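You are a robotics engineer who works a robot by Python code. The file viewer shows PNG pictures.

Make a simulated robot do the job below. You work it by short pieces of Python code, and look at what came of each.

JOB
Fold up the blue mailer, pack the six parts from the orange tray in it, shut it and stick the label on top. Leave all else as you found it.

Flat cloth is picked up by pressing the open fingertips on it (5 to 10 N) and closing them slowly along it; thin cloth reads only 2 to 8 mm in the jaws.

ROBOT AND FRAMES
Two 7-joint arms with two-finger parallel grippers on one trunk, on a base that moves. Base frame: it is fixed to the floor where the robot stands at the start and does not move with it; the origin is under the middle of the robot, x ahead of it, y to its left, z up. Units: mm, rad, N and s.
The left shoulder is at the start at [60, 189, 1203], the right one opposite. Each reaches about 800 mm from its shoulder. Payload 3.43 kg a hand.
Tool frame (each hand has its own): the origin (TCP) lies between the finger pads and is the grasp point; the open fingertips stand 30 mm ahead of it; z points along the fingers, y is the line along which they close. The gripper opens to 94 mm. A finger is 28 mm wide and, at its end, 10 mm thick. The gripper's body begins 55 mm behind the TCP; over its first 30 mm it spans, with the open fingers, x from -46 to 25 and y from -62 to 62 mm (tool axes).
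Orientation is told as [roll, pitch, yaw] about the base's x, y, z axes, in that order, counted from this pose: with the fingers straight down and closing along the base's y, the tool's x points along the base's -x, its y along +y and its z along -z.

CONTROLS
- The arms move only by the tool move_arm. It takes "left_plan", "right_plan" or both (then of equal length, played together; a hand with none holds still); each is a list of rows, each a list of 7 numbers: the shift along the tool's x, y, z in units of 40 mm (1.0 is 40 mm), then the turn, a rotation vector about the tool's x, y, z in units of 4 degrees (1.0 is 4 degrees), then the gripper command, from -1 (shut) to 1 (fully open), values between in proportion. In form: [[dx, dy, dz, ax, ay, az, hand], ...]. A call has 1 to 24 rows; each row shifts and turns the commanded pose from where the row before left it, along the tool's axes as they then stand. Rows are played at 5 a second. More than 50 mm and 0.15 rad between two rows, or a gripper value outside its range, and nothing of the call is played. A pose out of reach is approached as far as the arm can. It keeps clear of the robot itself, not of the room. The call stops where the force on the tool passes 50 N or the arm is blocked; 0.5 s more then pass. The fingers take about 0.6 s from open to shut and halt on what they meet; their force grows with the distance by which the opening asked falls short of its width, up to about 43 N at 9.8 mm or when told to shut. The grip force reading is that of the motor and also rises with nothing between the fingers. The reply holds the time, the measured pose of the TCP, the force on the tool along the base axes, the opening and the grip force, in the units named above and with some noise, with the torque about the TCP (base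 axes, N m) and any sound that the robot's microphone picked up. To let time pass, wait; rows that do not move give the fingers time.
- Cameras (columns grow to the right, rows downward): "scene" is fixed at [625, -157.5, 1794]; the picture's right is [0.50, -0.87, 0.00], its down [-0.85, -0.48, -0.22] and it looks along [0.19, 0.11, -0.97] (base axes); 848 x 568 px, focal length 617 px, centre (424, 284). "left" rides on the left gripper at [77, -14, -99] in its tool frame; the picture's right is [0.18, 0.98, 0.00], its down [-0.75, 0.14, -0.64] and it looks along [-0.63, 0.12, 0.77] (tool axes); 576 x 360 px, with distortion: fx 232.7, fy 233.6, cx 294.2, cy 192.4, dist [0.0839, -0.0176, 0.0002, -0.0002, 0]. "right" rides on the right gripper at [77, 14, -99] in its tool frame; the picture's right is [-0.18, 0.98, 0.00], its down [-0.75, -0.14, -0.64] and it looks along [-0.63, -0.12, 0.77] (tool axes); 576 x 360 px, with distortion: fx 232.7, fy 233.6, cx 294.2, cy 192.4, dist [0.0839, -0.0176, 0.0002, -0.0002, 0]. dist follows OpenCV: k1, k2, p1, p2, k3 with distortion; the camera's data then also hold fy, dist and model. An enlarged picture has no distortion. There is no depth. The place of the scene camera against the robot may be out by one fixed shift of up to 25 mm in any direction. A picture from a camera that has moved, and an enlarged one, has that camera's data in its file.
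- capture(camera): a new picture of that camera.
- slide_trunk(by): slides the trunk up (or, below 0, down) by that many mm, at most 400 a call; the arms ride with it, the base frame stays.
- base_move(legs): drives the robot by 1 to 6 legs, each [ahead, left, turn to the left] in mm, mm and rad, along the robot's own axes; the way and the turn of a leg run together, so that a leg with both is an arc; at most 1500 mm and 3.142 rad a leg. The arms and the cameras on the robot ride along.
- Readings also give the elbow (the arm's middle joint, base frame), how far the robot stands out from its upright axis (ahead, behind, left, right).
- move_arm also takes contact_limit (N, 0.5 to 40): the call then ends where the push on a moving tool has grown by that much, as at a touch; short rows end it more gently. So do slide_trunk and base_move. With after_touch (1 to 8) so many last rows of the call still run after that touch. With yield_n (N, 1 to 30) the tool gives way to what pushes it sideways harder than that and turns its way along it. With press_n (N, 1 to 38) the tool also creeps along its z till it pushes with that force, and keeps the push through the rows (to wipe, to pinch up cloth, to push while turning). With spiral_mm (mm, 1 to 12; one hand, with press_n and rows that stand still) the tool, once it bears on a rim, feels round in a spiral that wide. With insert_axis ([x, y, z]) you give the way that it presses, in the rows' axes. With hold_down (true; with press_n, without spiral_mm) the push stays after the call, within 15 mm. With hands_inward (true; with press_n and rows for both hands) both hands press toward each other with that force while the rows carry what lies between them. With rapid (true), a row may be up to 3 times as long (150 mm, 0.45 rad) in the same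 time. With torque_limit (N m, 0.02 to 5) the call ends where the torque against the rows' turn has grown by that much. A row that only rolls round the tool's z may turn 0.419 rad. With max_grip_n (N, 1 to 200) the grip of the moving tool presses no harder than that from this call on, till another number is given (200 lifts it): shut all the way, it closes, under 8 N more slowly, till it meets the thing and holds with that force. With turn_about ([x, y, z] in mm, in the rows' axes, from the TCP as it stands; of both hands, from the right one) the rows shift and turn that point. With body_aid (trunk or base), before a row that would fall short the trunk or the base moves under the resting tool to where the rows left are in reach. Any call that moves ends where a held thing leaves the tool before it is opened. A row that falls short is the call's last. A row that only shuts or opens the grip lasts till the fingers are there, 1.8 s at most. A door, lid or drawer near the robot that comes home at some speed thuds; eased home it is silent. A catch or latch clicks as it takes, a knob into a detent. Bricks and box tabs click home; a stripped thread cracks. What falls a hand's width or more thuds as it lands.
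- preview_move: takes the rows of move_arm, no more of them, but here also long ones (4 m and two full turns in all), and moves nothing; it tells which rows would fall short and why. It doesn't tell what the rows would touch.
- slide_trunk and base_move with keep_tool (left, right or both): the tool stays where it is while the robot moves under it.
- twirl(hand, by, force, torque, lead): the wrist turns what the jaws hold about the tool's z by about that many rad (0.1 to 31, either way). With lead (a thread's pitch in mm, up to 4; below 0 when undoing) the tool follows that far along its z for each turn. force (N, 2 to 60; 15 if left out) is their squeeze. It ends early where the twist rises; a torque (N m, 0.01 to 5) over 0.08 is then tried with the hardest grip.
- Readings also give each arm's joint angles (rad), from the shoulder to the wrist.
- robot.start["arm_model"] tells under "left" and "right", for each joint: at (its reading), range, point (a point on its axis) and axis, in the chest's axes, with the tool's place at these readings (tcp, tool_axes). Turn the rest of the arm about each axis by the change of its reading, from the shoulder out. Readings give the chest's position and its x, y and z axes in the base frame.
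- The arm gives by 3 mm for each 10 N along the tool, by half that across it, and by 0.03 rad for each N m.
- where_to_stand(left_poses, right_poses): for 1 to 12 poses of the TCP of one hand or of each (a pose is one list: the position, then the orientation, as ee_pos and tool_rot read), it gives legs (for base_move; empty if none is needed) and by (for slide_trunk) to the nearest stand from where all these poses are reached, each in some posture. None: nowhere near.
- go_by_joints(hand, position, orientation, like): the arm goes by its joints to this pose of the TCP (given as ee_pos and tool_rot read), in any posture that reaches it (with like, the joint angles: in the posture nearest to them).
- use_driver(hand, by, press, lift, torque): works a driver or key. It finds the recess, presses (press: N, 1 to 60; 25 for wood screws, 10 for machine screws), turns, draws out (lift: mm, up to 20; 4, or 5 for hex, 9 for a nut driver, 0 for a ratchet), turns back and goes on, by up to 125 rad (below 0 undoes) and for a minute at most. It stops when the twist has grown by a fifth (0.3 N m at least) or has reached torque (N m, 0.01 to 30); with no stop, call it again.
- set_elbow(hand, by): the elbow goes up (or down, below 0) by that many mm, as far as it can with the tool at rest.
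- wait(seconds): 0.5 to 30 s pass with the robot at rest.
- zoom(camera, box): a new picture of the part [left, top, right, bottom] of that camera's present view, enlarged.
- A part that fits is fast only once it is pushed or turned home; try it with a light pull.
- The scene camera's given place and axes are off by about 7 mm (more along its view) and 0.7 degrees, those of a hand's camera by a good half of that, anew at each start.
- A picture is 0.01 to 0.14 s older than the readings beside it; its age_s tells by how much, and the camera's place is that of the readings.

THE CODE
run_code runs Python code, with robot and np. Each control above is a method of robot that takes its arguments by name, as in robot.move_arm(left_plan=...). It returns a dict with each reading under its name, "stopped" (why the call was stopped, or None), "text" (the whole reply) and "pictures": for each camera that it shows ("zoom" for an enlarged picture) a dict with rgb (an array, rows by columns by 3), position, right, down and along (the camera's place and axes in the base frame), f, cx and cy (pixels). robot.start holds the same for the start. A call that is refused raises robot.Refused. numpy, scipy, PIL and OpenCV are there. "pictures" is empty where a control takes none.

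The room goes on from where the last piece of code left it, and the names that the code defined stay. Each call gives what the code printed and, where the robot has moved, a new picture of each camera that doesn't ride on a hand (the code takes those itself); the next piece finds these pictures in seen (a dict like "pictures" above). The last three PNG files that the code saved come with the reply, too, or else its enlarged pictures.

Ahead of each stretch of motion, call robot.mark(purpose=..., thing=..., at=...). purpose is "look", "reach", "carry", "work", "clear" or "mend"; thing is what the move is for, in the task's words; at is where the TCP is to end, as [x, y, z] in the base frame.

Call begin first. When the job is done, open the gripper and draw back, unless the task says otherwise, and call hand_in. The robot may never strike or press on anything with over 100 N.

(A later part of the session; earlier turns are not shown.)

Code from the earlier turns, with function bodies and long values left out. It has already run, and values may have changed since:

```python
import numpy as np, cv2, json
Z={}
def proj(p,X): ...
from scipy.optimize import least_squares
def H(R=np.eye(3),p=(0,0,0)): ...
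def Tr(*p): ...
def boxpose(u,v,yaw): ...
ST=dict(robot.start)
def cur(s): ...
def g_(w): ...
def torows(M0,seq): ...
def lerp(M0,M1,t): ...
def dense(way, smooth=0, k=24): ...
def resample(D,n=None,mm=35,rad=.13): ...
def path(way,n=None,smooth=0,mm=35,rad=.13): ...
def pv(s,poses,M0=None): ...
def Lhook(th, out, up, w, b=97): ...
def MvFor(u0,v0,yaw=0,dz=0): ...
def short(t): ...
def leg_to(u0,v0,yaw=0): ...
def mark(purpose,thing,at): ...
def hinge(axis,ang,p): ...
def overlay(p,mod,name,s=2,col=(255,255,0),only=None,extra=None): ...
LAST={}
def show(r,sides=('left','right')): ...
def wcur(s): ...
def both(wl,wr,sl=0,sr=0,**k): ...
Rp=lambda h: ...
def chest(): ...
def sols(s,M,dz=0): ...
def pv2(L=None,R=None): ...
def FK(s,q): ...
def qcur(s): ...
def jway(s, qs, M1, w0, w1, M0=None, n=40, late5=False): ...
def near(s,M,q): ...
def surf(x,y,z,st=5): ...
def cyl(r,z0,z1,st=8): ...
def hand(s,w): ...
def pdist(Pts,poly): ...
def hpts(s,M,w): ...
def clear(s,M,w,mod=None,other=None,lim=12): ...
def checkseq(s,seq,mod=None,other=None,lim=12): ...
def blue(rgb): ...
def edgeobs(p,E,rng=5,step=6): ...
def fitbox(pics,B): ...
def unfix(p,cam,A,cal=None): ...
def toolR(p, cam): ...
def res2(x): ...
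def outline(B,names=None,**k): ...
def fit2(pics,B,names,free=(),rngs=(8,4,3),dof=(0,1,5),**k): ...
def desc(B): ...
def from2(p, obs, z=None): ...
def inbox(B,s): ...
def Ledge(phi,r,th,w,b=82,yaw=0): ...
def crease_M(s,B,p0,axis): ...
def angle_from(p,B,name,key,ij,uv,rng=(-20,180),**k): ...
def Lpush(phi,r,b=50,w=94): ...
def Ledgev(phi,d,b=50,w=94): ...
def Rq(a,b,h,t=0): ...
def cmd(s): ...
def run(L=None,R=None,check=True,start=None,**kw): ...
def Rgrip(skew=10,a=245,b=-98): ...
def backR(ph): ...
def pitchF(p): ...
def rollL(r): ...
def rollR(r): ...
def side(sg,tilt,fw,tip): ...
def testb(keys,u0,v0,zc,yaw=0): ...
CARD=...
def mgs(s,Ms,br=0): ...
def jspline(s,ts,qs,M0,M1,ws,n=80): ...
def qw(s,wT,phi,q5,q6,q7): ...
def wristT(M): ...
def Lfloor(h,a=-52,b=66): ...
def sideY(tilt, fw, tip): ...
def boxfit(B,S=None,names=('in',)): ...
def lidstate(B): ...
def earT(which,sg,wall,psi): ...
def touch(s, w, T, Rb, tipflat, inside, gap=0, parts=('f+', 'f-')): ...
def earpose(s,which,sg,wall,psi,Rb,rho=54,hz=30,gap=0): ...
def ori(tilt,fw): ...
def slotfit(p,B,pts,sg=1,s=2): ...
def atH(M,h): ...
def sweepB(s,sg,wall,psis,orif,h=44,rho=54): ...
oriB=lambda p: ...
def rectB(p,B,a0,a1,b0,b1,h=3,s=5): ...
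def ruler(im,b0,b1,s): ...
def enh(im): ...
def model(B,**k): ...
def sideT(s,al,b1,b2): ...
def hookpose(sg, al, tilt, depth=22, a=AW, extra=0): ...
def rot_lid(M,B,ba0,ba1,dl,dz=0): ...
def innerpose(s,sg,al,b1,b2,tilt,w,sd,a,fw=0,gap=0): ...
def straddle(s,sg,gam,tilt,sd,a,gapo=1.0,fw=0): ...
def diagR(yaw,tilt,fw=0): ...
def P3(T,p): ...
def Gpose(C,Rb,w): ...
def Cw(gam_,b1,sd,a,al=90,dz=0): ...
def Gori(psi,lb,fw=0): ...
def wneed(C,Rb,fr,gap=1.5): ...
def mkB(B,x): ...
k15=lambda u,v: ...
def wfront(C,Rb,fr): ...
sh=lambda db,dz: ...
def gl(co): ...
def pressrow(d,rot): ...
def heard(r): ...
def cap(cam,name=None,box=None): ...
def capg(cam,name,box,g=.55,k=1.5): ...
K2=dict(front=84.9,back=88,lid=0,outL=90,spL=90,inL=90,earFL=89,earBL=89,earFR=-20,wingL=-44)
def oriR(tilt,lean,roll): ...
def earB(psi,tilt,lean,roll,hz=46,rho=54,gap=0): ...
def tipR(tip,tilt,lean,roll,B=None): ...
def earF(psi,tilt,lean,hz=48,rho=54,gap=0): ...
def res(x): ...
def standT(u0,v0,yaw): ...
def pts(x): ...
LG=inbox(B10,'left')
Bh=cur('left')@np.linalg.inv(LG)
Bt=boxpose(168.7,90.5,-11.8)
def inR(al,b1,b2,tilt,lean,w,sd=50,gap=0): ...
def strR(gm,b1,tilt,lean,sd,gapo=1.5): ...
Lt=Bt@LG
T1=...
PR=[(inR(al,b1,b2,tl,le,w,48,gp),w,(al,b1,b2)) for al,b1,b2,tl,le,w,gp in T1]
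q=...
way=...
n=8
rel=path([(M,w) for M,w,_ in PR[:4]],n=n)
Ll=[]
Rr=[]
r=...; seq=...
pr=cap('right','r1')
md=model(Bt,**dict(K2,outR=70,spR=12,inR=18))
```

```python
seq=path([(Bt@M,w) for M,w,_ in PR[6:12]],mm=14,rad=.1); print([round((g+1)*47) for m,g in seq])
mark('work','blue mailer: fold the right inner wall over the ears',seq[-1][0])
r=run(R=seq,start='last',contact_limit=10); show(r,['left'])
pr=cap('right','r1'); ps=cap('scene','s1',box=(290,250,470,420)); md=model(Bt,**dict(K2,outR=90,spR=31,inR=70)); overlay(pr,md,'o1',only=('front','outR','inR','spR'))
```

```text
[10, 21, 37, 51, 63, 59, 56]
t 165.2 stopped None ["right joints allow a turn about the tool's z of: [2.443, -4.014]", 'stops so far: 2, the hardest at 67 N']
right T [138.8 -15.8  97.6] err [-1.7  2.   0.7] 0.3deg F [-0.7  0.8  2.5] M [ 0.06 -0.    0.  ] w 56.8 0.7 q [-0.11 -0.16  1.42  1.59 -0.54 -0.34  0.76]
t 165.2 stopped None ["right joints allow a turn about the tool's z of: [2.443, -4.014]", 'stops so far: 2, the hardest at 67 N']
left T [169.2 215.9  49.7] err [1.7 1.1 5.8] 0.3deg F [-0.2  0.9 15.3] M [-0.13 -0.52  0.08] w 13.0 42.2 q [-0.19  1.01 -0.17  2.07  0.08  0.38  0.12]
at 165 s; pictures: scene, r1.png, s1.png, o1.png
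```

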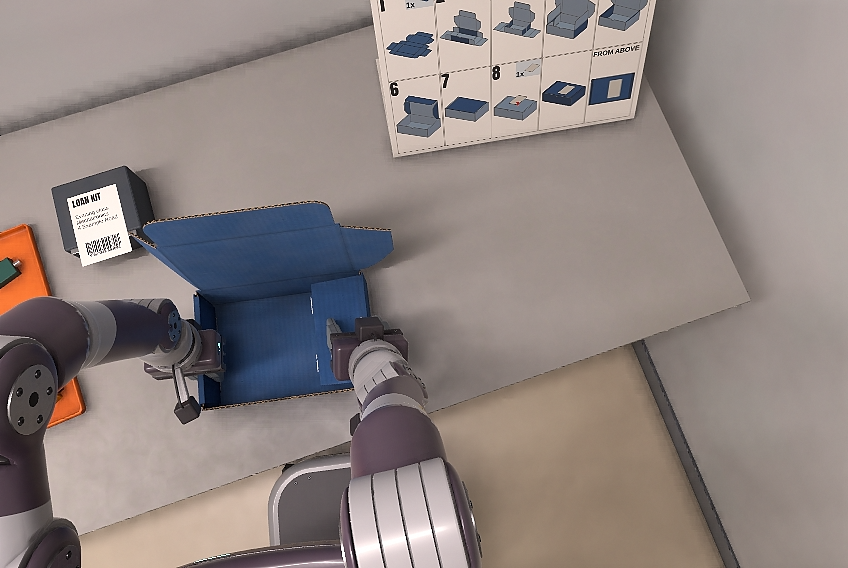

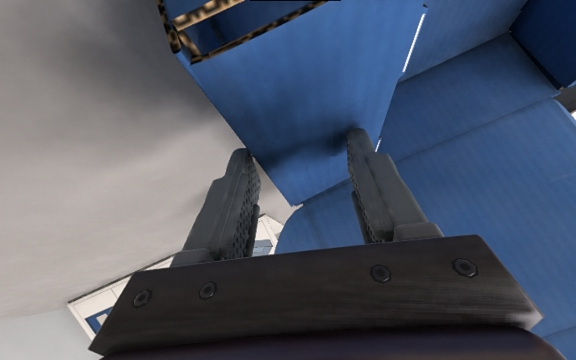

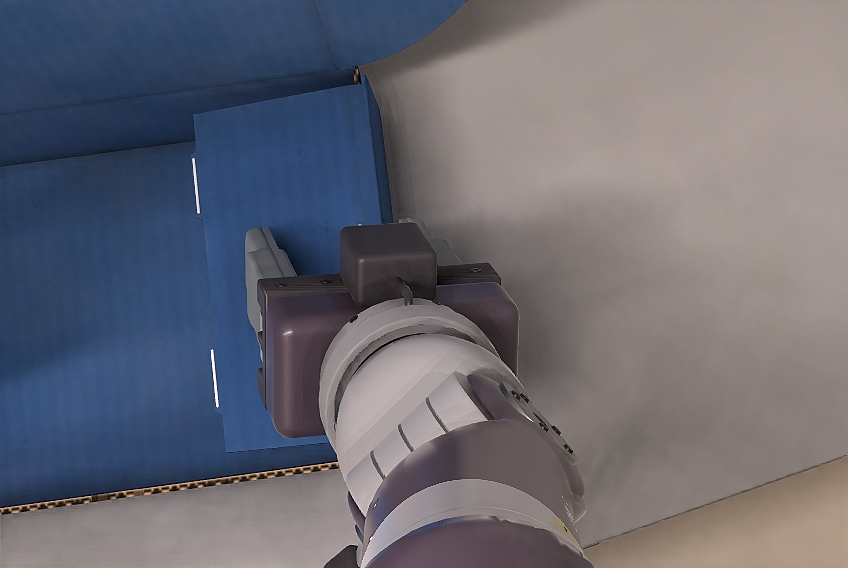

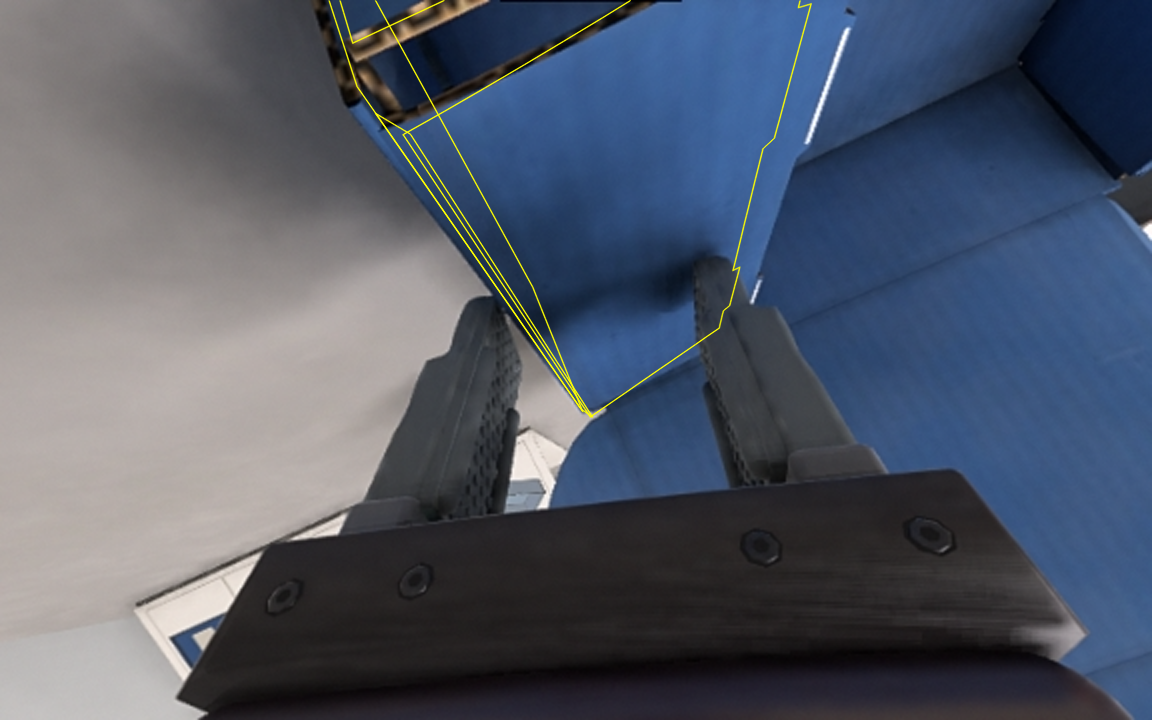

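```python
r1=Z['r1']; s1=Z['s1']; N=cur('right'); w0=ST['right_gripper_width']; Cworld=P3(N,(14,w0/2,30))
def pts(x):
    B=mkB(Bt,x); al,b1,b2,fr=x[3:]; O,Sp,I=sideT(-1,al,b1,b2); F=hinge('y',fr,(-82.5,0))
    return [(r1,P3(B@I,(-58,-277.2,0)),(423,4)),(r1,P3(B@I,(-27,-277.2,0)),(398,81)),(r1,P3(B@O,(-82.7,-198.6,0)),(173,53)),(r1,P3(B@I,(-78.5,-205.6,0)),(193,65)),(r1,P3(B@I,(78.5,-205.6,0)),(297,207)),(r1,P3(B@F,(-153.7,-122.5,3)),(177,33)),
            (s1,P3(B@I,(75,-277.2,0)),(194,114)),(s1,P3(B@I,(-75,-277.2,0)),(226,452)),(s1,P3(B@I,(78.5,-205.6,0)),(360,84))]
def res(x):
    r=[]
    for p,X,uv in pts(x):
        d=(X-p['position'])@p['along']; r+=list((proj(p,X)[0]-uv)*d/p['f']*(.6 if p is s1 else 1))
    return np.r_[r,x[:3]*[.1,.3,.5],(x[4]-31)*.03]
s=least_squares(res,[0,0,0,90,31,65,86],loss='soft_l1'); print(s.x.round(1),s.fun.round(1)); x=s.x; B11=mkB(Bt,x); print(desc(B11))
print(P3(np.linalg.inv(B11),Cworld).round(1),P3(np.linalg.inv(B11@sideT(-1,*x[3:6])[2]),Cworld).round(1))
```

```text
[ 0.7 -1.3  0.  90.8 59.7 34.4 87.2] [-0.7  3.  -0.4  0.2 -0.7 -0.9  5.   0.   0.2 -0.1  0.1 -0.   0.3  1.3 -0.2  0.7 -2.3  1.3  0.1 -0.4  0.   0.9]
(array([169.1,  89.1,   0. ]), array([  0. ,   0. , -11.8]))
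[ -4.6 -72.6  73.7] [  -4.6 -251.8    1.8]
at 165 s; pictures: none, as the robot has not moved
```

```python
seq=path([(LAST['right'],56)]+[(B11@M,w) for M,w,_ in PR[12:]],n=9); 
ws=[(g+1)*47 for m,g in seq]; print(np.round(ws,1))
mark('work','blue mailer: roll the right inner wall down',seq[-1][0])
r=run(R=seq,start='last',contact_limit=14); show(r,['left'])
pr=cap('right','r1'); a=capg('right','r2',(190,0,400,131)); print(inbox(B11,'right').round(2))
```

```text
[54.7 53.3 50.8 48.4 45.1 41.5 36.2 27.8 19.4]
t 167.4 stopped stopped in row 8 (right hand): the force on the tool changed by as much as was asked; the commanded pose now lies on the row's line, as far along as the tool got ["right joints allow a turn about the tool's z of: [2.967, -3.142]", 'stops so far: 2, the hardest at 67 N', "stopped in row 8 (right hand): the force on the tool changed by as much as was asked; the commanded pose now lies on the row's line, as far along as the tool got"]
right T [138.6 -20.1  68.4] err [ 0.3  8.  11.7] 3.8deg F [-0.2 -5.8 -0.9] M [-0.09  0.01 -0.01] w 26.9 5.2 q [-0.23 -0.04  1.45  1.53  0.15 -0.38  0.1 ]
t 167.4 stopped stopped in row 8 (right hand): the force on the tool changed by as much as was asked; the commanded pose now lies on the row's line, as far along as the tool got ["right joints allow a turn about the tool's z of: [2.967, -3.142]", 'stops so far: 2, the hardest at 67 N', "stopped in row 8 (right hand): the force on the tool changed by as much as was asked; the commanded pose now lies on the row's line, as far along as the tool got"]
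left T [169.2 216.9  49.6] err [1.6 2.1 5.7] 0.3deg F [0.7 4.6 1.7] M [-0.21  0.06 -0.08] w 12.9 42.9 q [-0.19  1.02 -0.16  2.07  0.09  0.37  0.11]
[[  -0.84    0.      0.54   -7.64]
 [   0.05    1.      0.07 -113.12]
 [  -0.54    0.08   -0.84   68.37]
 [   0.      0.      0.      1.  ]]
at 167 s; pictures: scene, r1.png, r2.png
```

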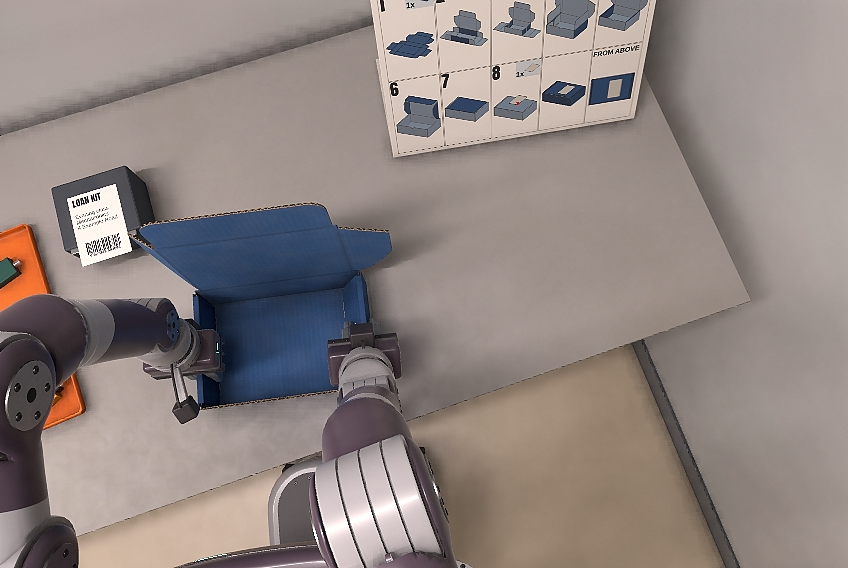

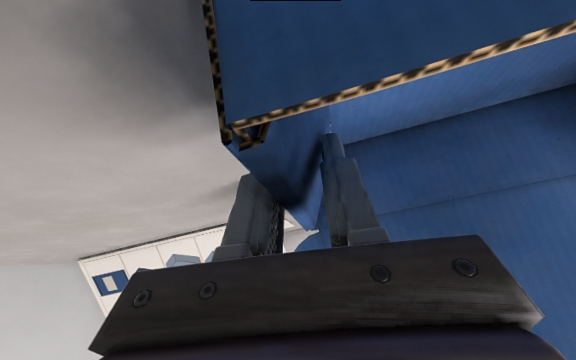

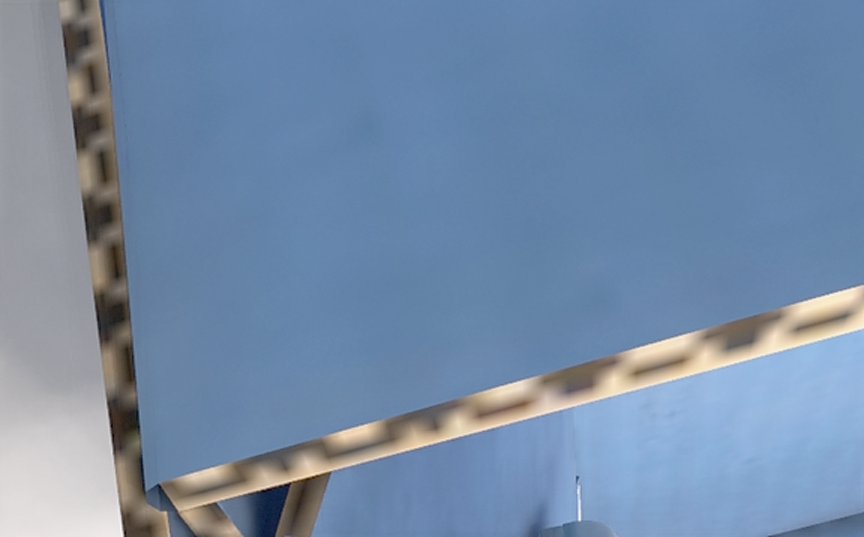

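```python
a=capg('right','r2',(205,105,305,167)); ps=cap('scene','s1',box=(300,250,420,330))
```

```text
at 167 s; pictures: r2.png, s1.png
```

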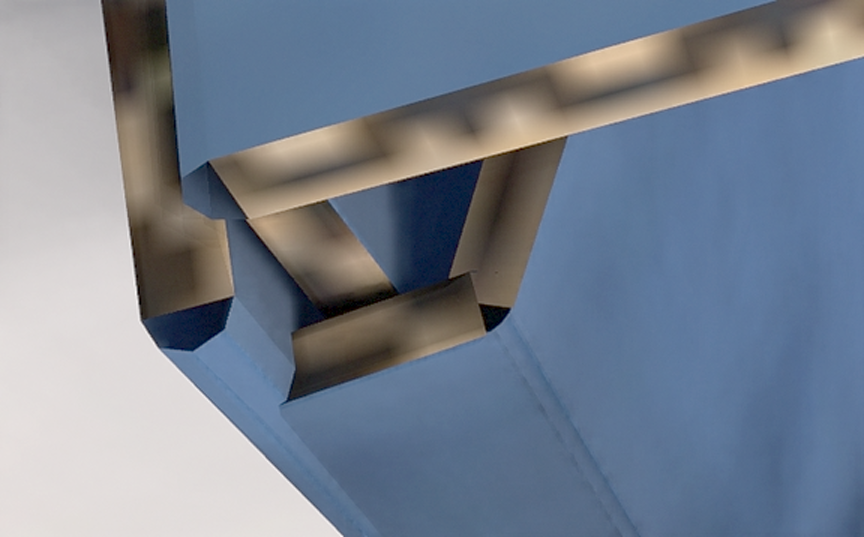

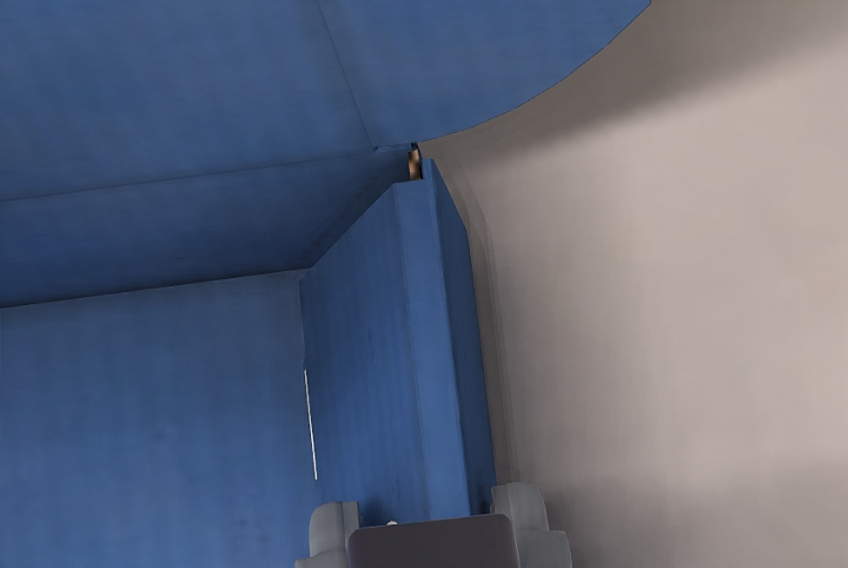

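```python
LAST['left']=cur('left')
def strPose(b,h,tilt,lean=33,a=-7.6): return B11@H(side(-1,tilt,lean,(0,0,0))[:3,:3],(a,b,h))
print(np.round(torows(cur('right'),[(strPose(-113.1,68.4,4.7),0)]),2))
seq=[(strPose(-115.8,67.2,3.5),g_(23.5)),(strPose(-117.8,66.2,2),g_(20)),(strPose(-119.8,65.5,.7),g_(16.5)),(strPose(-121.5,65,-.7),g_(9)),(strPose(-121.5,64,-.7),g_(9)),(strPose(-121.5,63,-.7),g_(9))]
mark('work','blue mailer: press the right inner wall out against the ears',seq[-1][0])
r=run(R=seq,max_grip_n=12); show(r,['left'])
a=capg('right','r2',(205,105,335,186)); ps=cap('scene','s1',box=(300,250,420,330))
```

```text
[[-0.    0.   -0.    0.01 -0.04 -0.02  0.  ]]
t 168.9 stopped None ["right joints allow a turn about the tool's z of: [3.316, -2.967]", 'stops so far: 2, the hardest at 67 N']
right T [138.6 -25.4  66.1] err [1.7 2.9 3.1] 0.7deg F [-1.   5.7  6.5] M [ 0.66 -0.38  0.06] w 23.6 14.6 q [-0.26  0.02  1.4   1.55  0.36 -0.41 -0.12]
t 168.9 stopped None ["right joints allow a turn about the tool's z of: [3.316, -2.967]", 'stops so far: 2, the hardest at 67 N']
left T [170.7 215.   49.9] err [ 1.5 -1.9  0.3] 0.3deg F [ 0.4 -5.5  3.8] M [-0.04  0.61  0.03] w 13.0 42.8 q [-0.19  1.02 -0.16  2.06  0.09  0.37  0.12]
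at 169 s; pictures: scene, r2.png, s1.png
```

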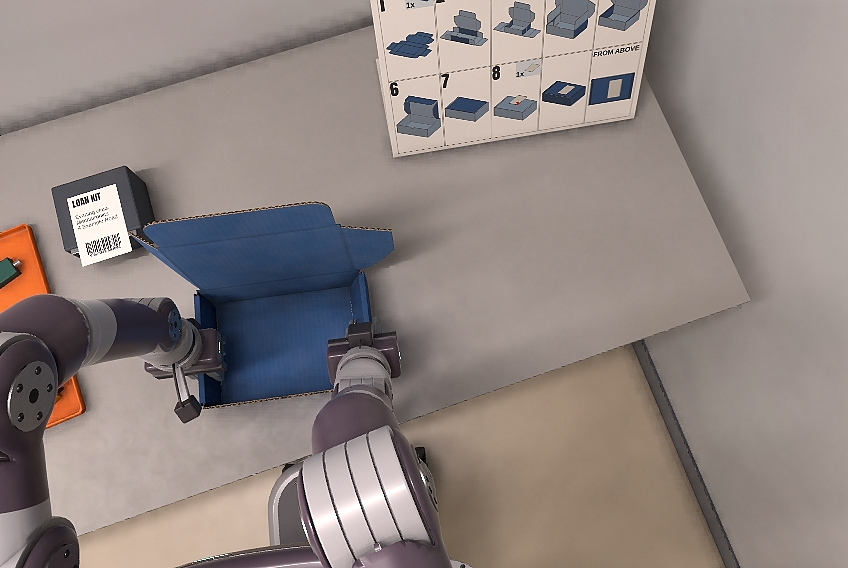

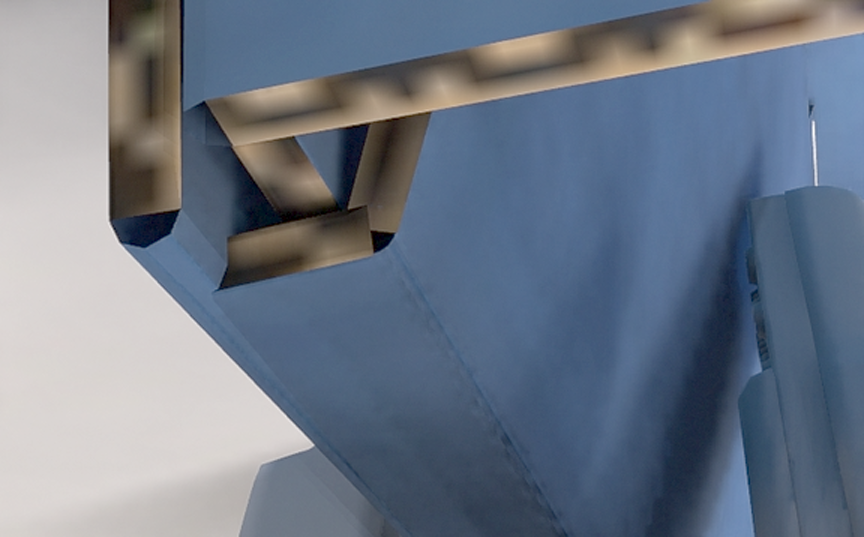

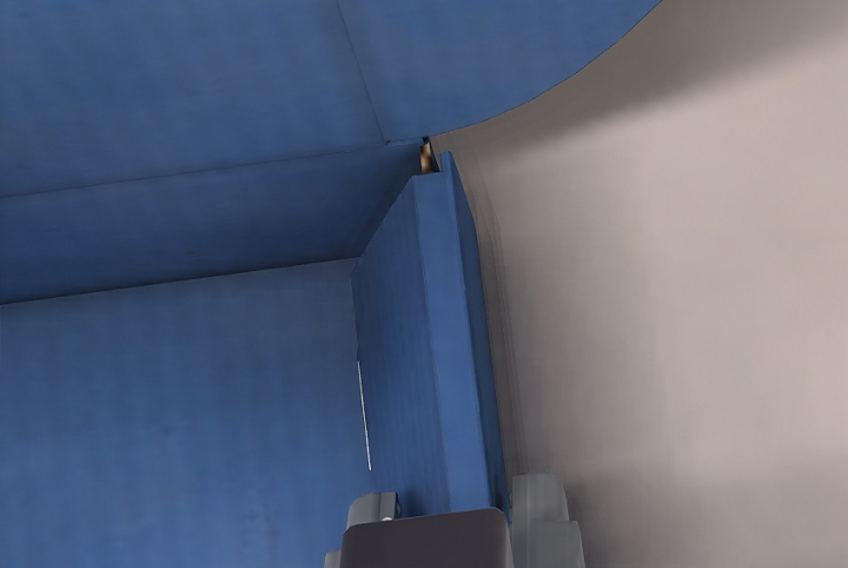

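```python
N=inbox(B11,'right'); w0=ST['right_gripper_width']; C0=P3(N,(14,w0/2,30)); print(N.round(2),C0.round(1))
def GR_(C,tilt,w,lean=33): Rb=side(-1,tilt,lean,(0,0,0))[:3,:3]; return B11@H(Rb,np.array(C,float)-Rb@np.array([14,w/2,30]))
a0,b0,h0=C0
tb=[(b0+2.5,h0+1.2,-1,29),(b0+3,h0+1.8,-4,32),(b0+3,h0+2,-7,32),(b0-1,h0+2.4,-7,28),(b0-4.5,h0+2.8,-7,24.5),(b0-8,h0+3.2,-7,21),(b0-11,h0+3.5,-7,17.5),(b0-11.5,h0+3.5,-7,12)]
seq=[]
for b_,h_,tl,w in tb:
    M=GR_((a0,b_,h_),tl,max(w,17.5)); seq.append((M,g_(w))); Nn=np.linalg.inv(B11)@M; F=hand('right',max(w,17.5))['f-']@Nn[:3,:3].T+Nn[:3,3]; print(w,Nn[:3,3].round(1),'outer pad',F[F[:,2]<75.5][:,1].max().round(1))
seq.append(seq[-1])
mark('mend','blue mailer: free the right tabs and press the inner wall out',seq[-1][0])
r=run(R=seq,max_grip_n=16); show(r,['left'])
a=capg('right','r2',(205,105,335,186)); ps=cap('scene','s1',box=(300,250,420,330))
```

```text
[[  -0.84   -0.      0.54   -6.56]
 [  -0.      1.      0.   -118.32]
 [  -0.54    0.     -0.84   66.07]
 [   0.      0.      0.      1.  ]] [  -2.  -106.5   33.3]
29 [  -6.6 -117.9   67.5] outer pad -132.3
32 [  -6.6 -117.2   68.9] outer pad -132.8
32 [  -6.5 -115.4   69.8] outer pad -130.8
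28 [  -6.5 -117.4   69.9] outer pad -130.8
24.5 [  -6.5 -119.2   70.1] outer pad -130.9
21 [  -6.5 -120.9   70.3] outer pad -130.9
17.5 [  -6.5 -122.2   70.4] outer pad -130.4
12 [  -6.5 -122.7   70.4] outer pad -130.9
t 171.8 stopped None ["right joints allow a turn about the tool's z of: [3.84, -2.793]", 'stops so far: 2, the hardest at 67 N']
right T [137.5 -27.   71.5] err [-0.3  2.7  1.1] 0.4deg F [ 0.8 14.4  0.6] M [ 0.65 -0.14  0.11] w 23.6 10.7 q [-0.34  0.11  1.25  1.63  0.66 -0.46 -0.39]
t 171.8 stopped None ["right joints allow a turn about the tool's z of: [3.84, -2.793]", 'stops so far: 2, the hardest at 67 N']
left T [170.3 212.1  49.5] err [ 1.1 -4.8 -0.1] 0.1deg F [ -2.5 -14.    2. ] M [-0.13  0.11 -0.11] w 13.0 42.6 q [-0.2   1.02 -0.16  2.06  0.09  0.37  0.12]
at 172 s; pictures: scene, r2.png, s1.png
```

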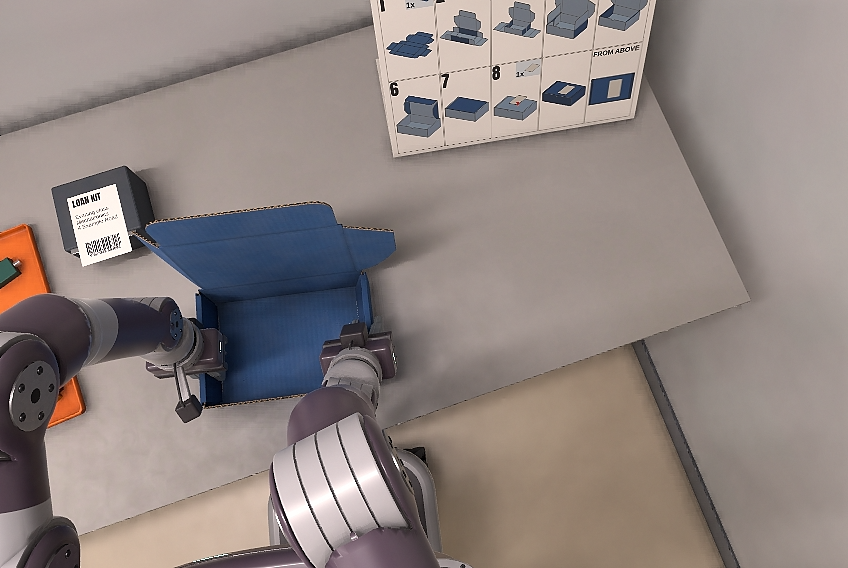

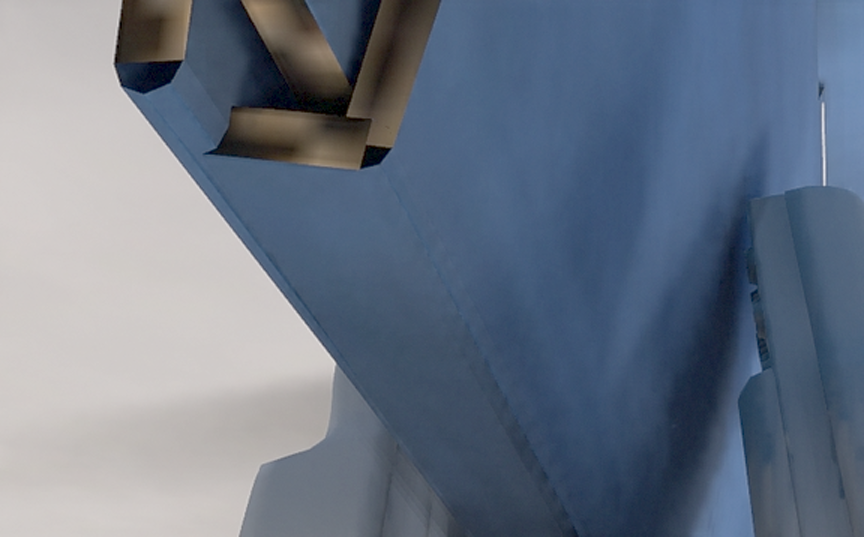

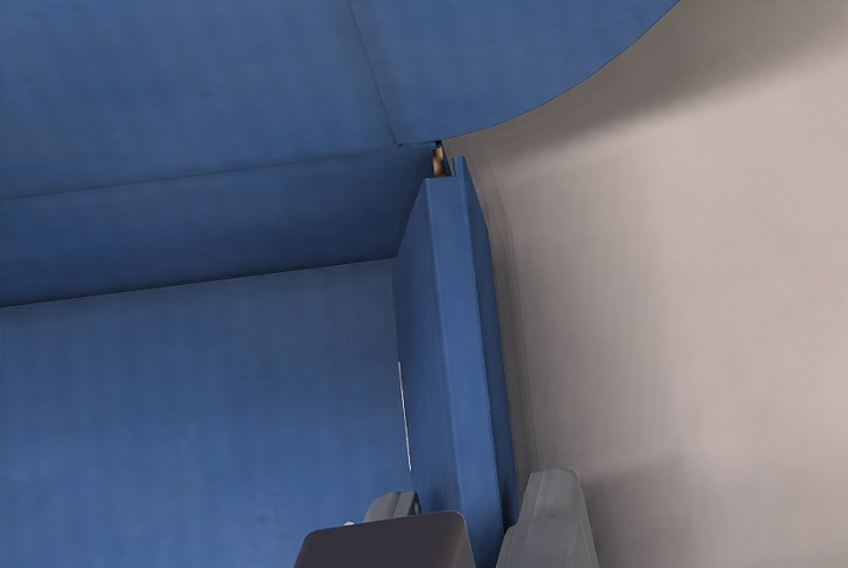

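```python
Lc=LAST['right']
seq=[(Tr(0,0,.7)@Lc,-1),(Tr(0,0,1.2)@Lc,-1),(Tr(0,0,1.2)@Lc,-1),(Tr(0,0,1.2)@Lc,-1)]
mark('work','blue mailer: press the right inner wall out against the ears',seq[-1][0])
r=run(R=seq,start='last',max_grip_n=30); show(r,['left'])
a=capg('right','r2',(205,85,335,166)); ps=cap('scene','s1',box=(300,250,420,330))
```

```text
t 173.1 stopped None ["right joints allow a turn about the tool's z of: [3.84, -2.793]", 'stops so far: 2, the hardest at 67 N']
right T [136.6 -27.7  72.6] err [-1.2  2.   1. ] 0.4deg F [-0.5  7.3  1.9] M [ 0.84 -0.03  0.36] w 14.0 23.5 q [-0.33  0.1   1.26  1.64  0.65 -0.46 -0.38]
t 173.1 stopped None ["right joints allow a turn about the tool's z of: [3.84, -2.793]", 'stops so far: 2, the hardest at 67 N']
left T [169.8 213.1  50.4] err [ 0.7 -3.8  0.8] 0.1deg F [-0.6 -5.6  2.6] M [-0.06  0.15 -0.07] w 13.0 43.4 q [-0.19  1.02 -0.16  2.06  0.09  0.37  0.12]
at 173 s; pictures: scene, r2.png, s1.png
```

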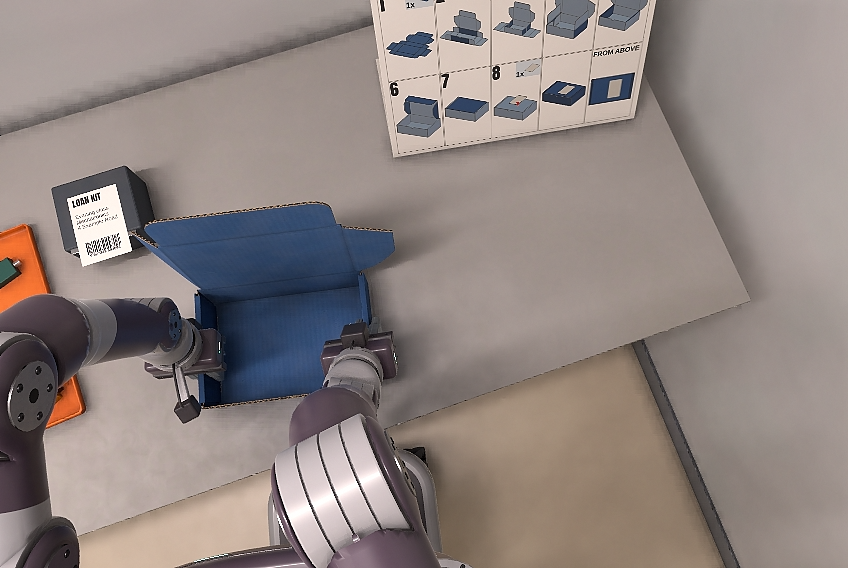

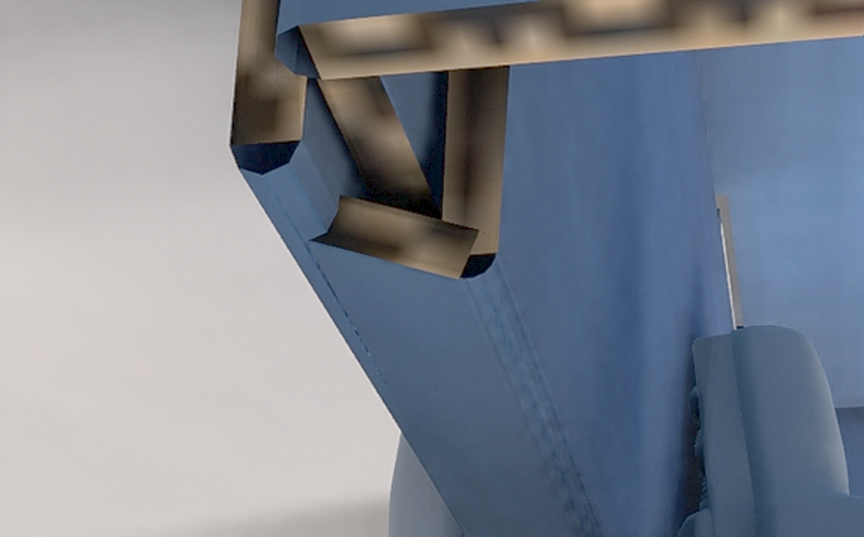

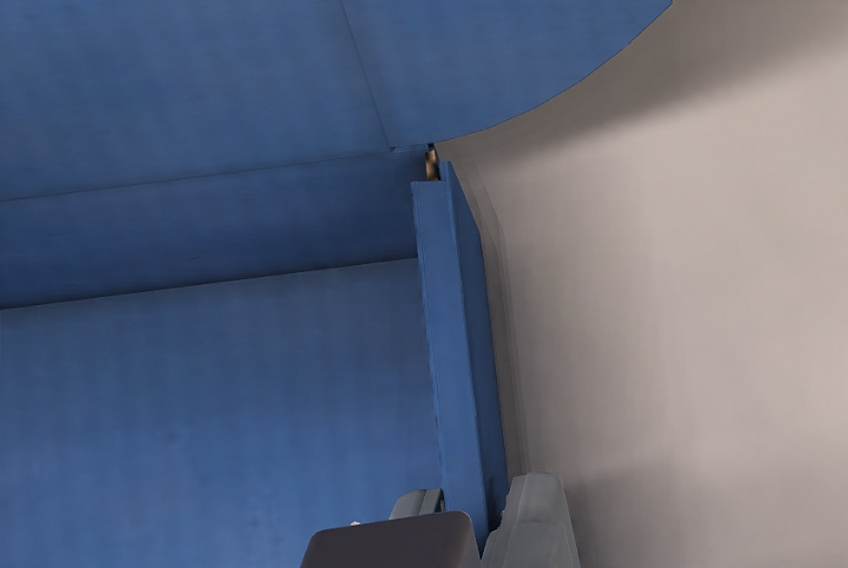

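```python
A0=inbox(B11,'right')[0,3]; print(inbox(B11,'right').round(2))
seq=[(strPose(b_,h_,tl,a=A0),g_(w)) for b_,h_,tl,w in[(-122.2,71,-4.5,17.2),(-123,67,-2,17.2),(-123.3,60,-1,17.2),(-123.3,53,-1,17.2),(-123.3,49,-1,0),(-123.3,46,-1,0),(-123.3,43,-1,0),(-123.3,40,-1,0),(-123.3,37,-1,0),(-123.3,34.5,-1,0),(-123.3,34.5,-1,0)]]
checkseq('right',[(strPose(-123.3,43,-1,a=A0),g_(14))],{k:v for k,v in model(B11,**K2).items() if k in('front','back','lid')},('left',cur('left'),13),lim=10)
mark('work','blue mailer: press the right tabs into their slots',strPose(-123.3,43,-1,a=A0))
r=run(R=seq,max_grip_n=6); heard(r); show(r,['left'])
N=inbox(B11,'right'); print('palm',P3(N,(25,0,-55)).round(1),'tip',P3(N,(14,7,30)).round(1))
a=capg('right','r2',(205,115,385,227)); pr=cap('right','r1')
```

```text
[[  -0.84   -0.01    0.54   -8.04]
 [  -0.07    0.99   -0.1  -120.96]
 [  -0.54   -0.12   -0.83   72.57]
 [   0.      0.      0.      1.  ]]
right 0 {'f+/table': 9.9}
t 176.0 stopped None ["right joints allow a turn about the tool's z of: [3.316, -2.967]", 'stops so far: 2, the hardest at 67 N']
right T [136.1 -30.8  42.1] err [ 0.1 -0.9  7.6] 1.4deg F [-0.8  5.  20.6] M [0.26 0.68 0.02] w 15.6 3.3 q [-0.27  0.14  1.39  1.49  0.42 -0.44 -0.16]
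t 176.0 stopped None ["right joints allow a turn about the tool's z of: [3.316, -2.967]", 'stops so far: 2, the hardest at 67 N']
left T [168.  214.7  49.7] err [-1.2 -2.1  0.1] 0.2deg F [-0.2 -4.6  0.9] M [-0.03  0.14  0.06] w 13.0 43.0 q [-0.19  1.02 -0.16  2.06  0.09  0.37  0.12]
palm [ -58.1 -122.7   75.5] tip [  -3.8 -118.3    9. ]
at 176 s; pictures: scene, r2.png, r1.png
```

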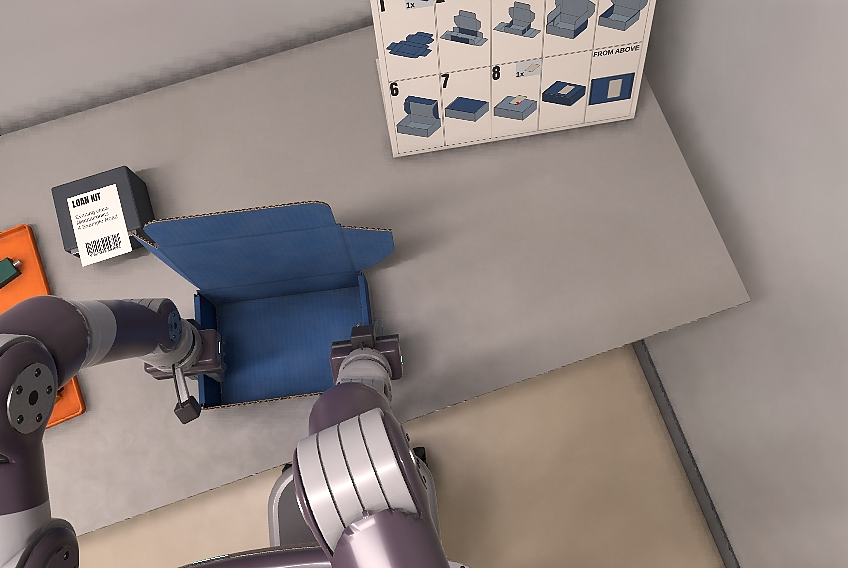

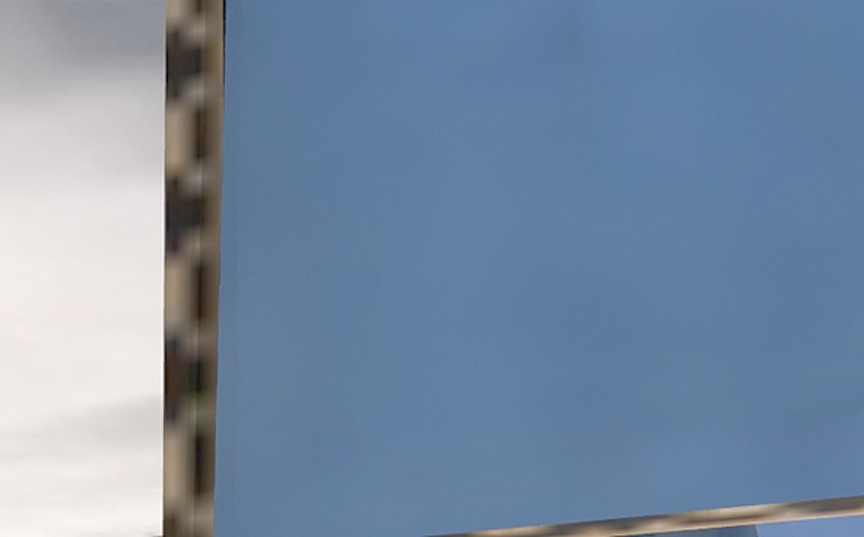

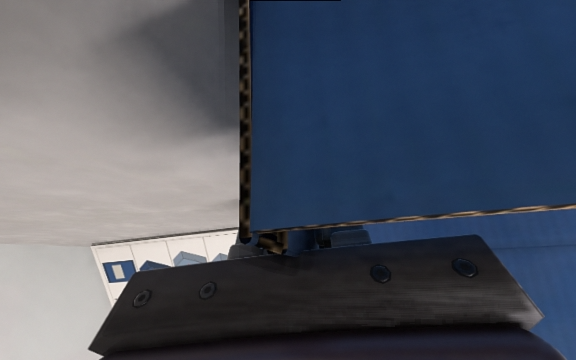

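```python
print(r['text']); a=capg('right','r2',(228,215,308,265)); ps=cap('scene','s1',box=(320,260,400,314)); pl=cap('left','l1')
```

```text
time_s: 176.0
left_ee_pos: [547.7, 151.4, 870.2]
left_tool_rot: [-0.001, 0.156, 0.658]
left_force: [3.3, -3.2, 0.9]
left_ft_torque: [-0.12, 0.07, 0.06]
left_gripper_width: 13.0
left_grasp_force: 43.0
left_joint angles: [-0.194, 1.021, -0.161, 2.061, 0.087, 0.372, 0.12]
left_elbow: [492.7, 132.8, 1328.5]
right_ee_pos: [711.5, -34.3, 862.6]
right_tool_rot: [-0.04, -0.558, 0.661]
right_force: [-4.3, 2.7, 20.6]
right_ft_torque: [-0.34, 0.64, 0.02]
right_gripper_width: 15.6
right_grasp_force: 3.3
right_joint angles: [-0.269, 0.136, 1.388, 1.489, 0.419, -0.44, -0.162]
right_elbow: [576.6, -148.0, 1299.4]
right joints allow a turn about the tool's z of: [3.316, -2.967]
trunk travel left (down, up): [-742.0, 248.0]
robot x, y, heading: [308.6, -178.9, 0.644]
stands out: [469.0, 261.0, 266.0, 269.0]
chest position: [305.5, -177.8, 1169.8]
chest axes: [[0.7983, 0.6023, 0.0], [-0.6023, 0.7983, -0.0004], [-0.0002, 0.0003, 1.0]]
stops so far: 2, the hardest at 67 N
at 176 s; pictures: r2.png, s1.png, l1.png
```

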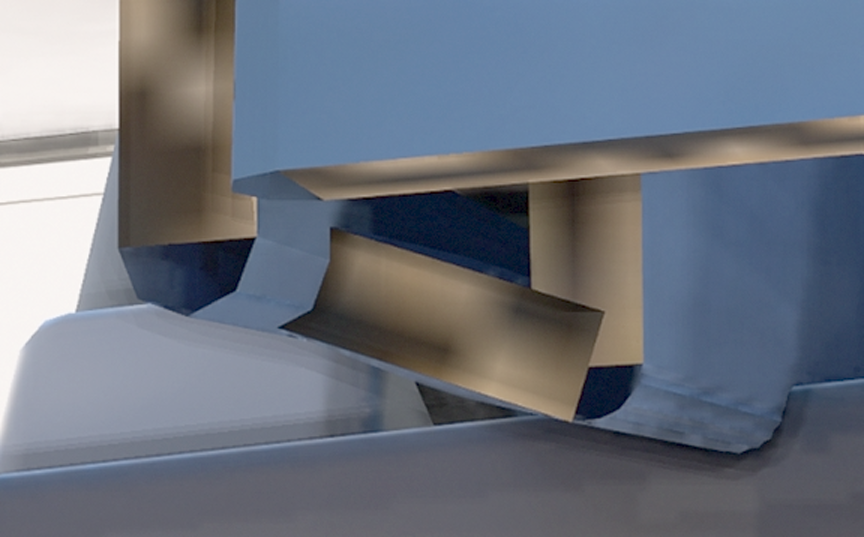

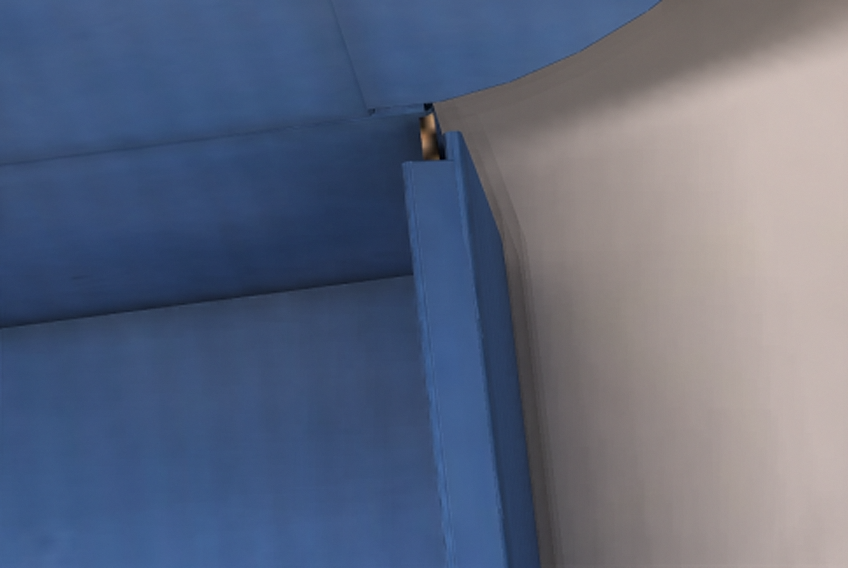

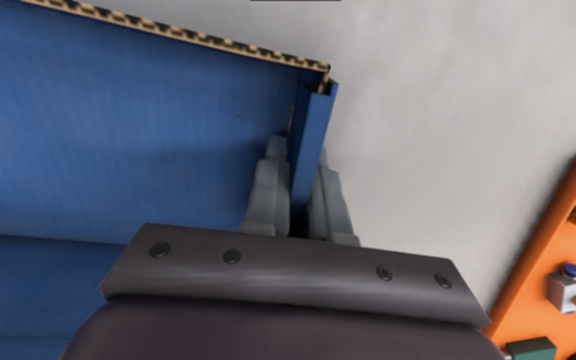

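```python
seq=[(strPose(b_,h_,tl,a=A0),-1) for b_,h_,tl in[(-122.6,39,-2),(-122.3,43,-2.5),(-122.3,43,-2.5),(-122.3,43,-2.5)]]
mark('work','blue mailer: press the right tabs into their slots',strPose(-122.3,40,-2,a=A0))
r=run(R=seq,start='last',max_grip_n=13); heard(r)
a=capg('right','r1',(228,195,308,245))
seq=[(strPose(-122.3,h_,-2,lean=le,a=A0),-1) for h_,le in[(40,33.5),(37,34),(34,34.5),(31,35),(29,35.5),(29,35.5)]]
r=run(R=seq,start='last'); heard(r); show(r,['left'])
N=inbox(B11,'right'); print('palm',P3(N,(25,0,-55)).round(1),'tip',P3(N,(14,7,30)).round(1))
a=capg('right','r2',(228,215,308,265))
```

```text
t 177.2 stopped None ["right joints allow a turn about the tool's z of: [3.316, -2.967]", 'stops so far: 2, the hardest at 67 N']
right T [136.2 -29.1  42.3] err [-0.1 -0.1 -0.7] 0.9deg F [1.  4.  0.8] M [0.41 0.37 0.02] w 14.8 12.4 q [-0.29  0.14  1.38  1.51  0.47 -0.46 -0.2 ]
t 178.5 stopped None ["right joints allow a turn about the tool's z of: [3.142, -2.967]", 'heard: click, click', 'stops so far: 2, the hardest at 67 N']
right T [136.6 -28.8  40.7] err [ 0.3  0.2 11.7] 2.0deg F [ 1.   1.1 35.7] M [0.71 1.68 0.08] w 14.7 12.0 q [-0.28  0.14  1.4   1.48  0.43 -0.48 -0.17]
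SOUND ['heard: click, click']
t 178.5 stopped None ["right joints allow a turn about the tool's z of: [3.142, -2.967]", 'heard: click, click', 'stops so far: 2, the hardest at 67 N']
left T [167.8 214.7  49.7] err [-1.3 -2.1  0.1] 0.1deg F [ 0.8 -4.9  2.9] M [0.05 0.29 0.03] w 13.0 43.0 q [-0.19  1.02 -0.16  2.06  0.09  0.37  0.12]
palm [ -59.  -120.4   72.6] tip [  -2.8 -116.5    7.7]
at 179 s; pictures: scene, r1.png, r2.png
```

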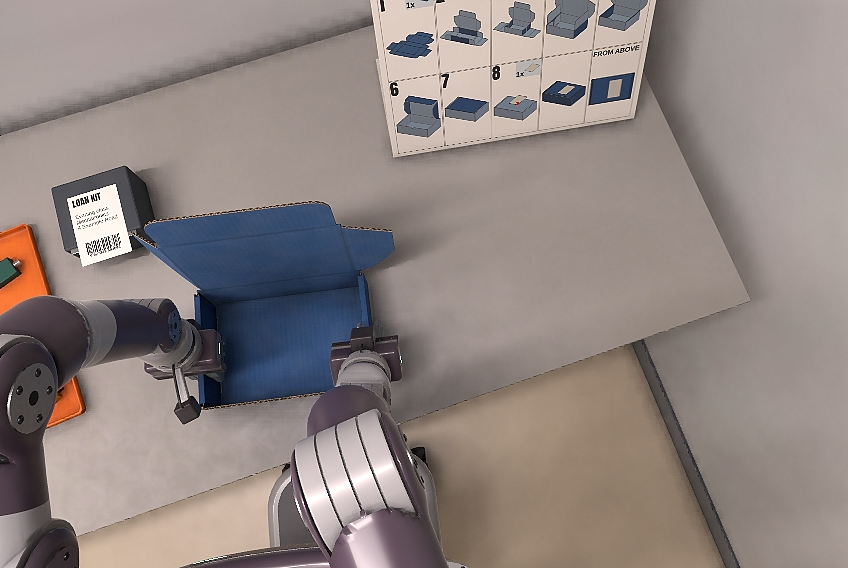

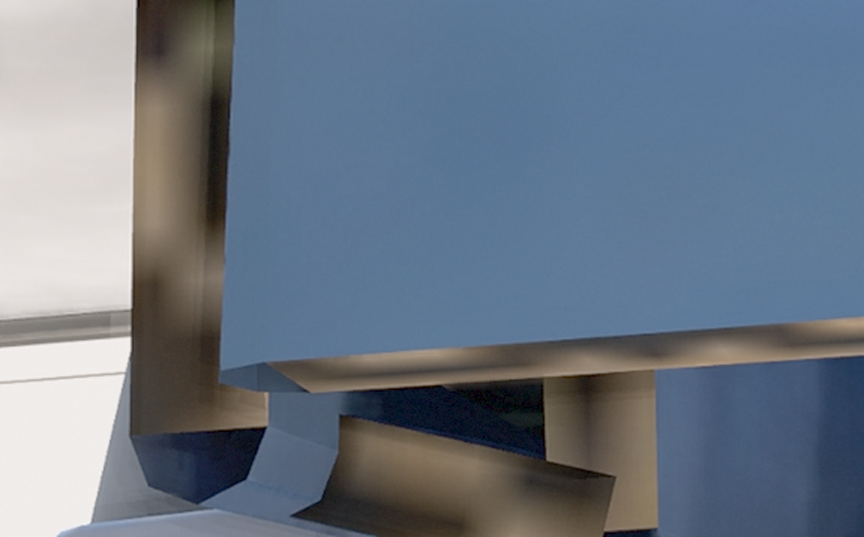

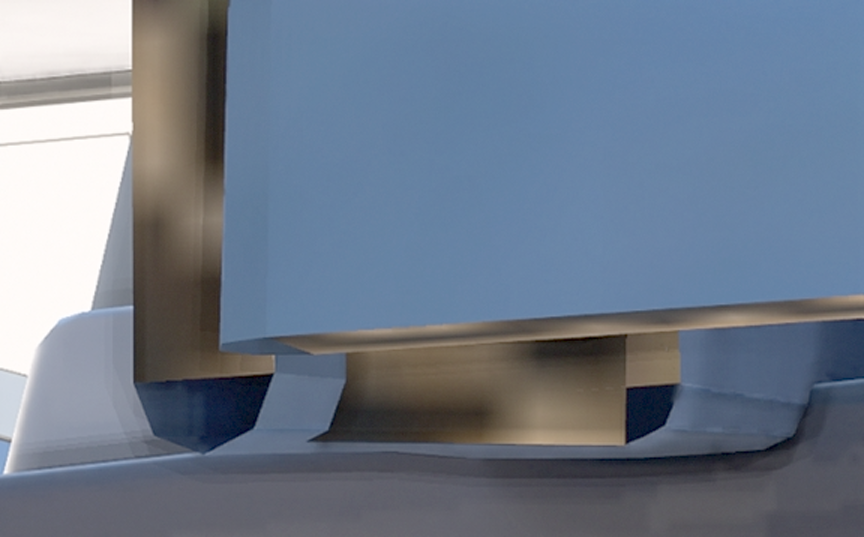

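```python
BLf=cur('left')@np.linalg.inv(LG); print(desc(BLf)); NR=inbox(B11,'right'); print(desc(B11),NR[:3,3])
ps=cap('scene','s1',box=(180,270,390,410))
B12=boxpose(168.2,88.8,-11.8)
overlay(ps,model(B12,**dict(K2,outR=90,spR=86,inR=94)),'o1',s=1,only=('front','back','spL','spR','base'))
def strL(a,b,h,tilt,lean): return B12@H(side(1,tilt,lean,(0,0,0))[:3,:3],(a,b,h))
print(inbox(B12,'left').round(2))
bL=inbox(B12,'left')[1,3]; q=qcur('left'); SL=[]
for t in np.linspace(0,1,11)[1:]:
    M=strL(-26+20*t,bL,50.5+1.5*t,0,-9+42*t); q=near('left',M,q); SL.append((M,g_(21))); print(q.round(2))
print(short(pv2(L=SL))); checkseq('left',SL,{k:v for k,v in model(B12,**K2).items() if k in('front','back','lid','tuck')},('right',cur('right'),14),lim=10)
```

```text
(array([169. ,  90.2,   0.9]), array([ -0.2,  -0.3, -11.9]))
(array([169.1,  89.1,   0. ]), array([  0. ,   0. , -11.8])) [  -7.747 -122.056   40.672]
[[ -0.99  -0.01  -0.15 -26.13]
 [ -0.01   1.    -0.   123.21]
 [  0.15  -0.    -0.99  49.67]
 [  0.     0.     0.     1.  ]]
[-0.2   0.94 -0.04  2.05  0.06  0.27  0.14]
[-0.21  0.83  0.14  2.    0.01  0.18  0.2 ]
[-0.22  0.75  0.27  1.98 -0.17  0.08  0.38]
[-0.23  0.5   0.71  1.74 -0.47  0.07  0.7 ]
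[-0.24  0.27  1.08  1.52 -0.65  0.08  0.88]
[-0.25  0.08  1.38  1.34 -0.79  0.1   1.02]
[-0.26 -0.1   1.64  1.18 -0.89  0.11  1.13]
[-0.27 -0.1   1.63  1.24 -1.99  0.12  2.23]
[-0.28 -0.09  1.63  1.28 -2.47  0.21  2.73]
[-0.29 -0.07  1.63  1.32 -2.64  0.33  2.91]
every row is in reach
at 179 s; pictures: scene, s1.png, o1.png
```

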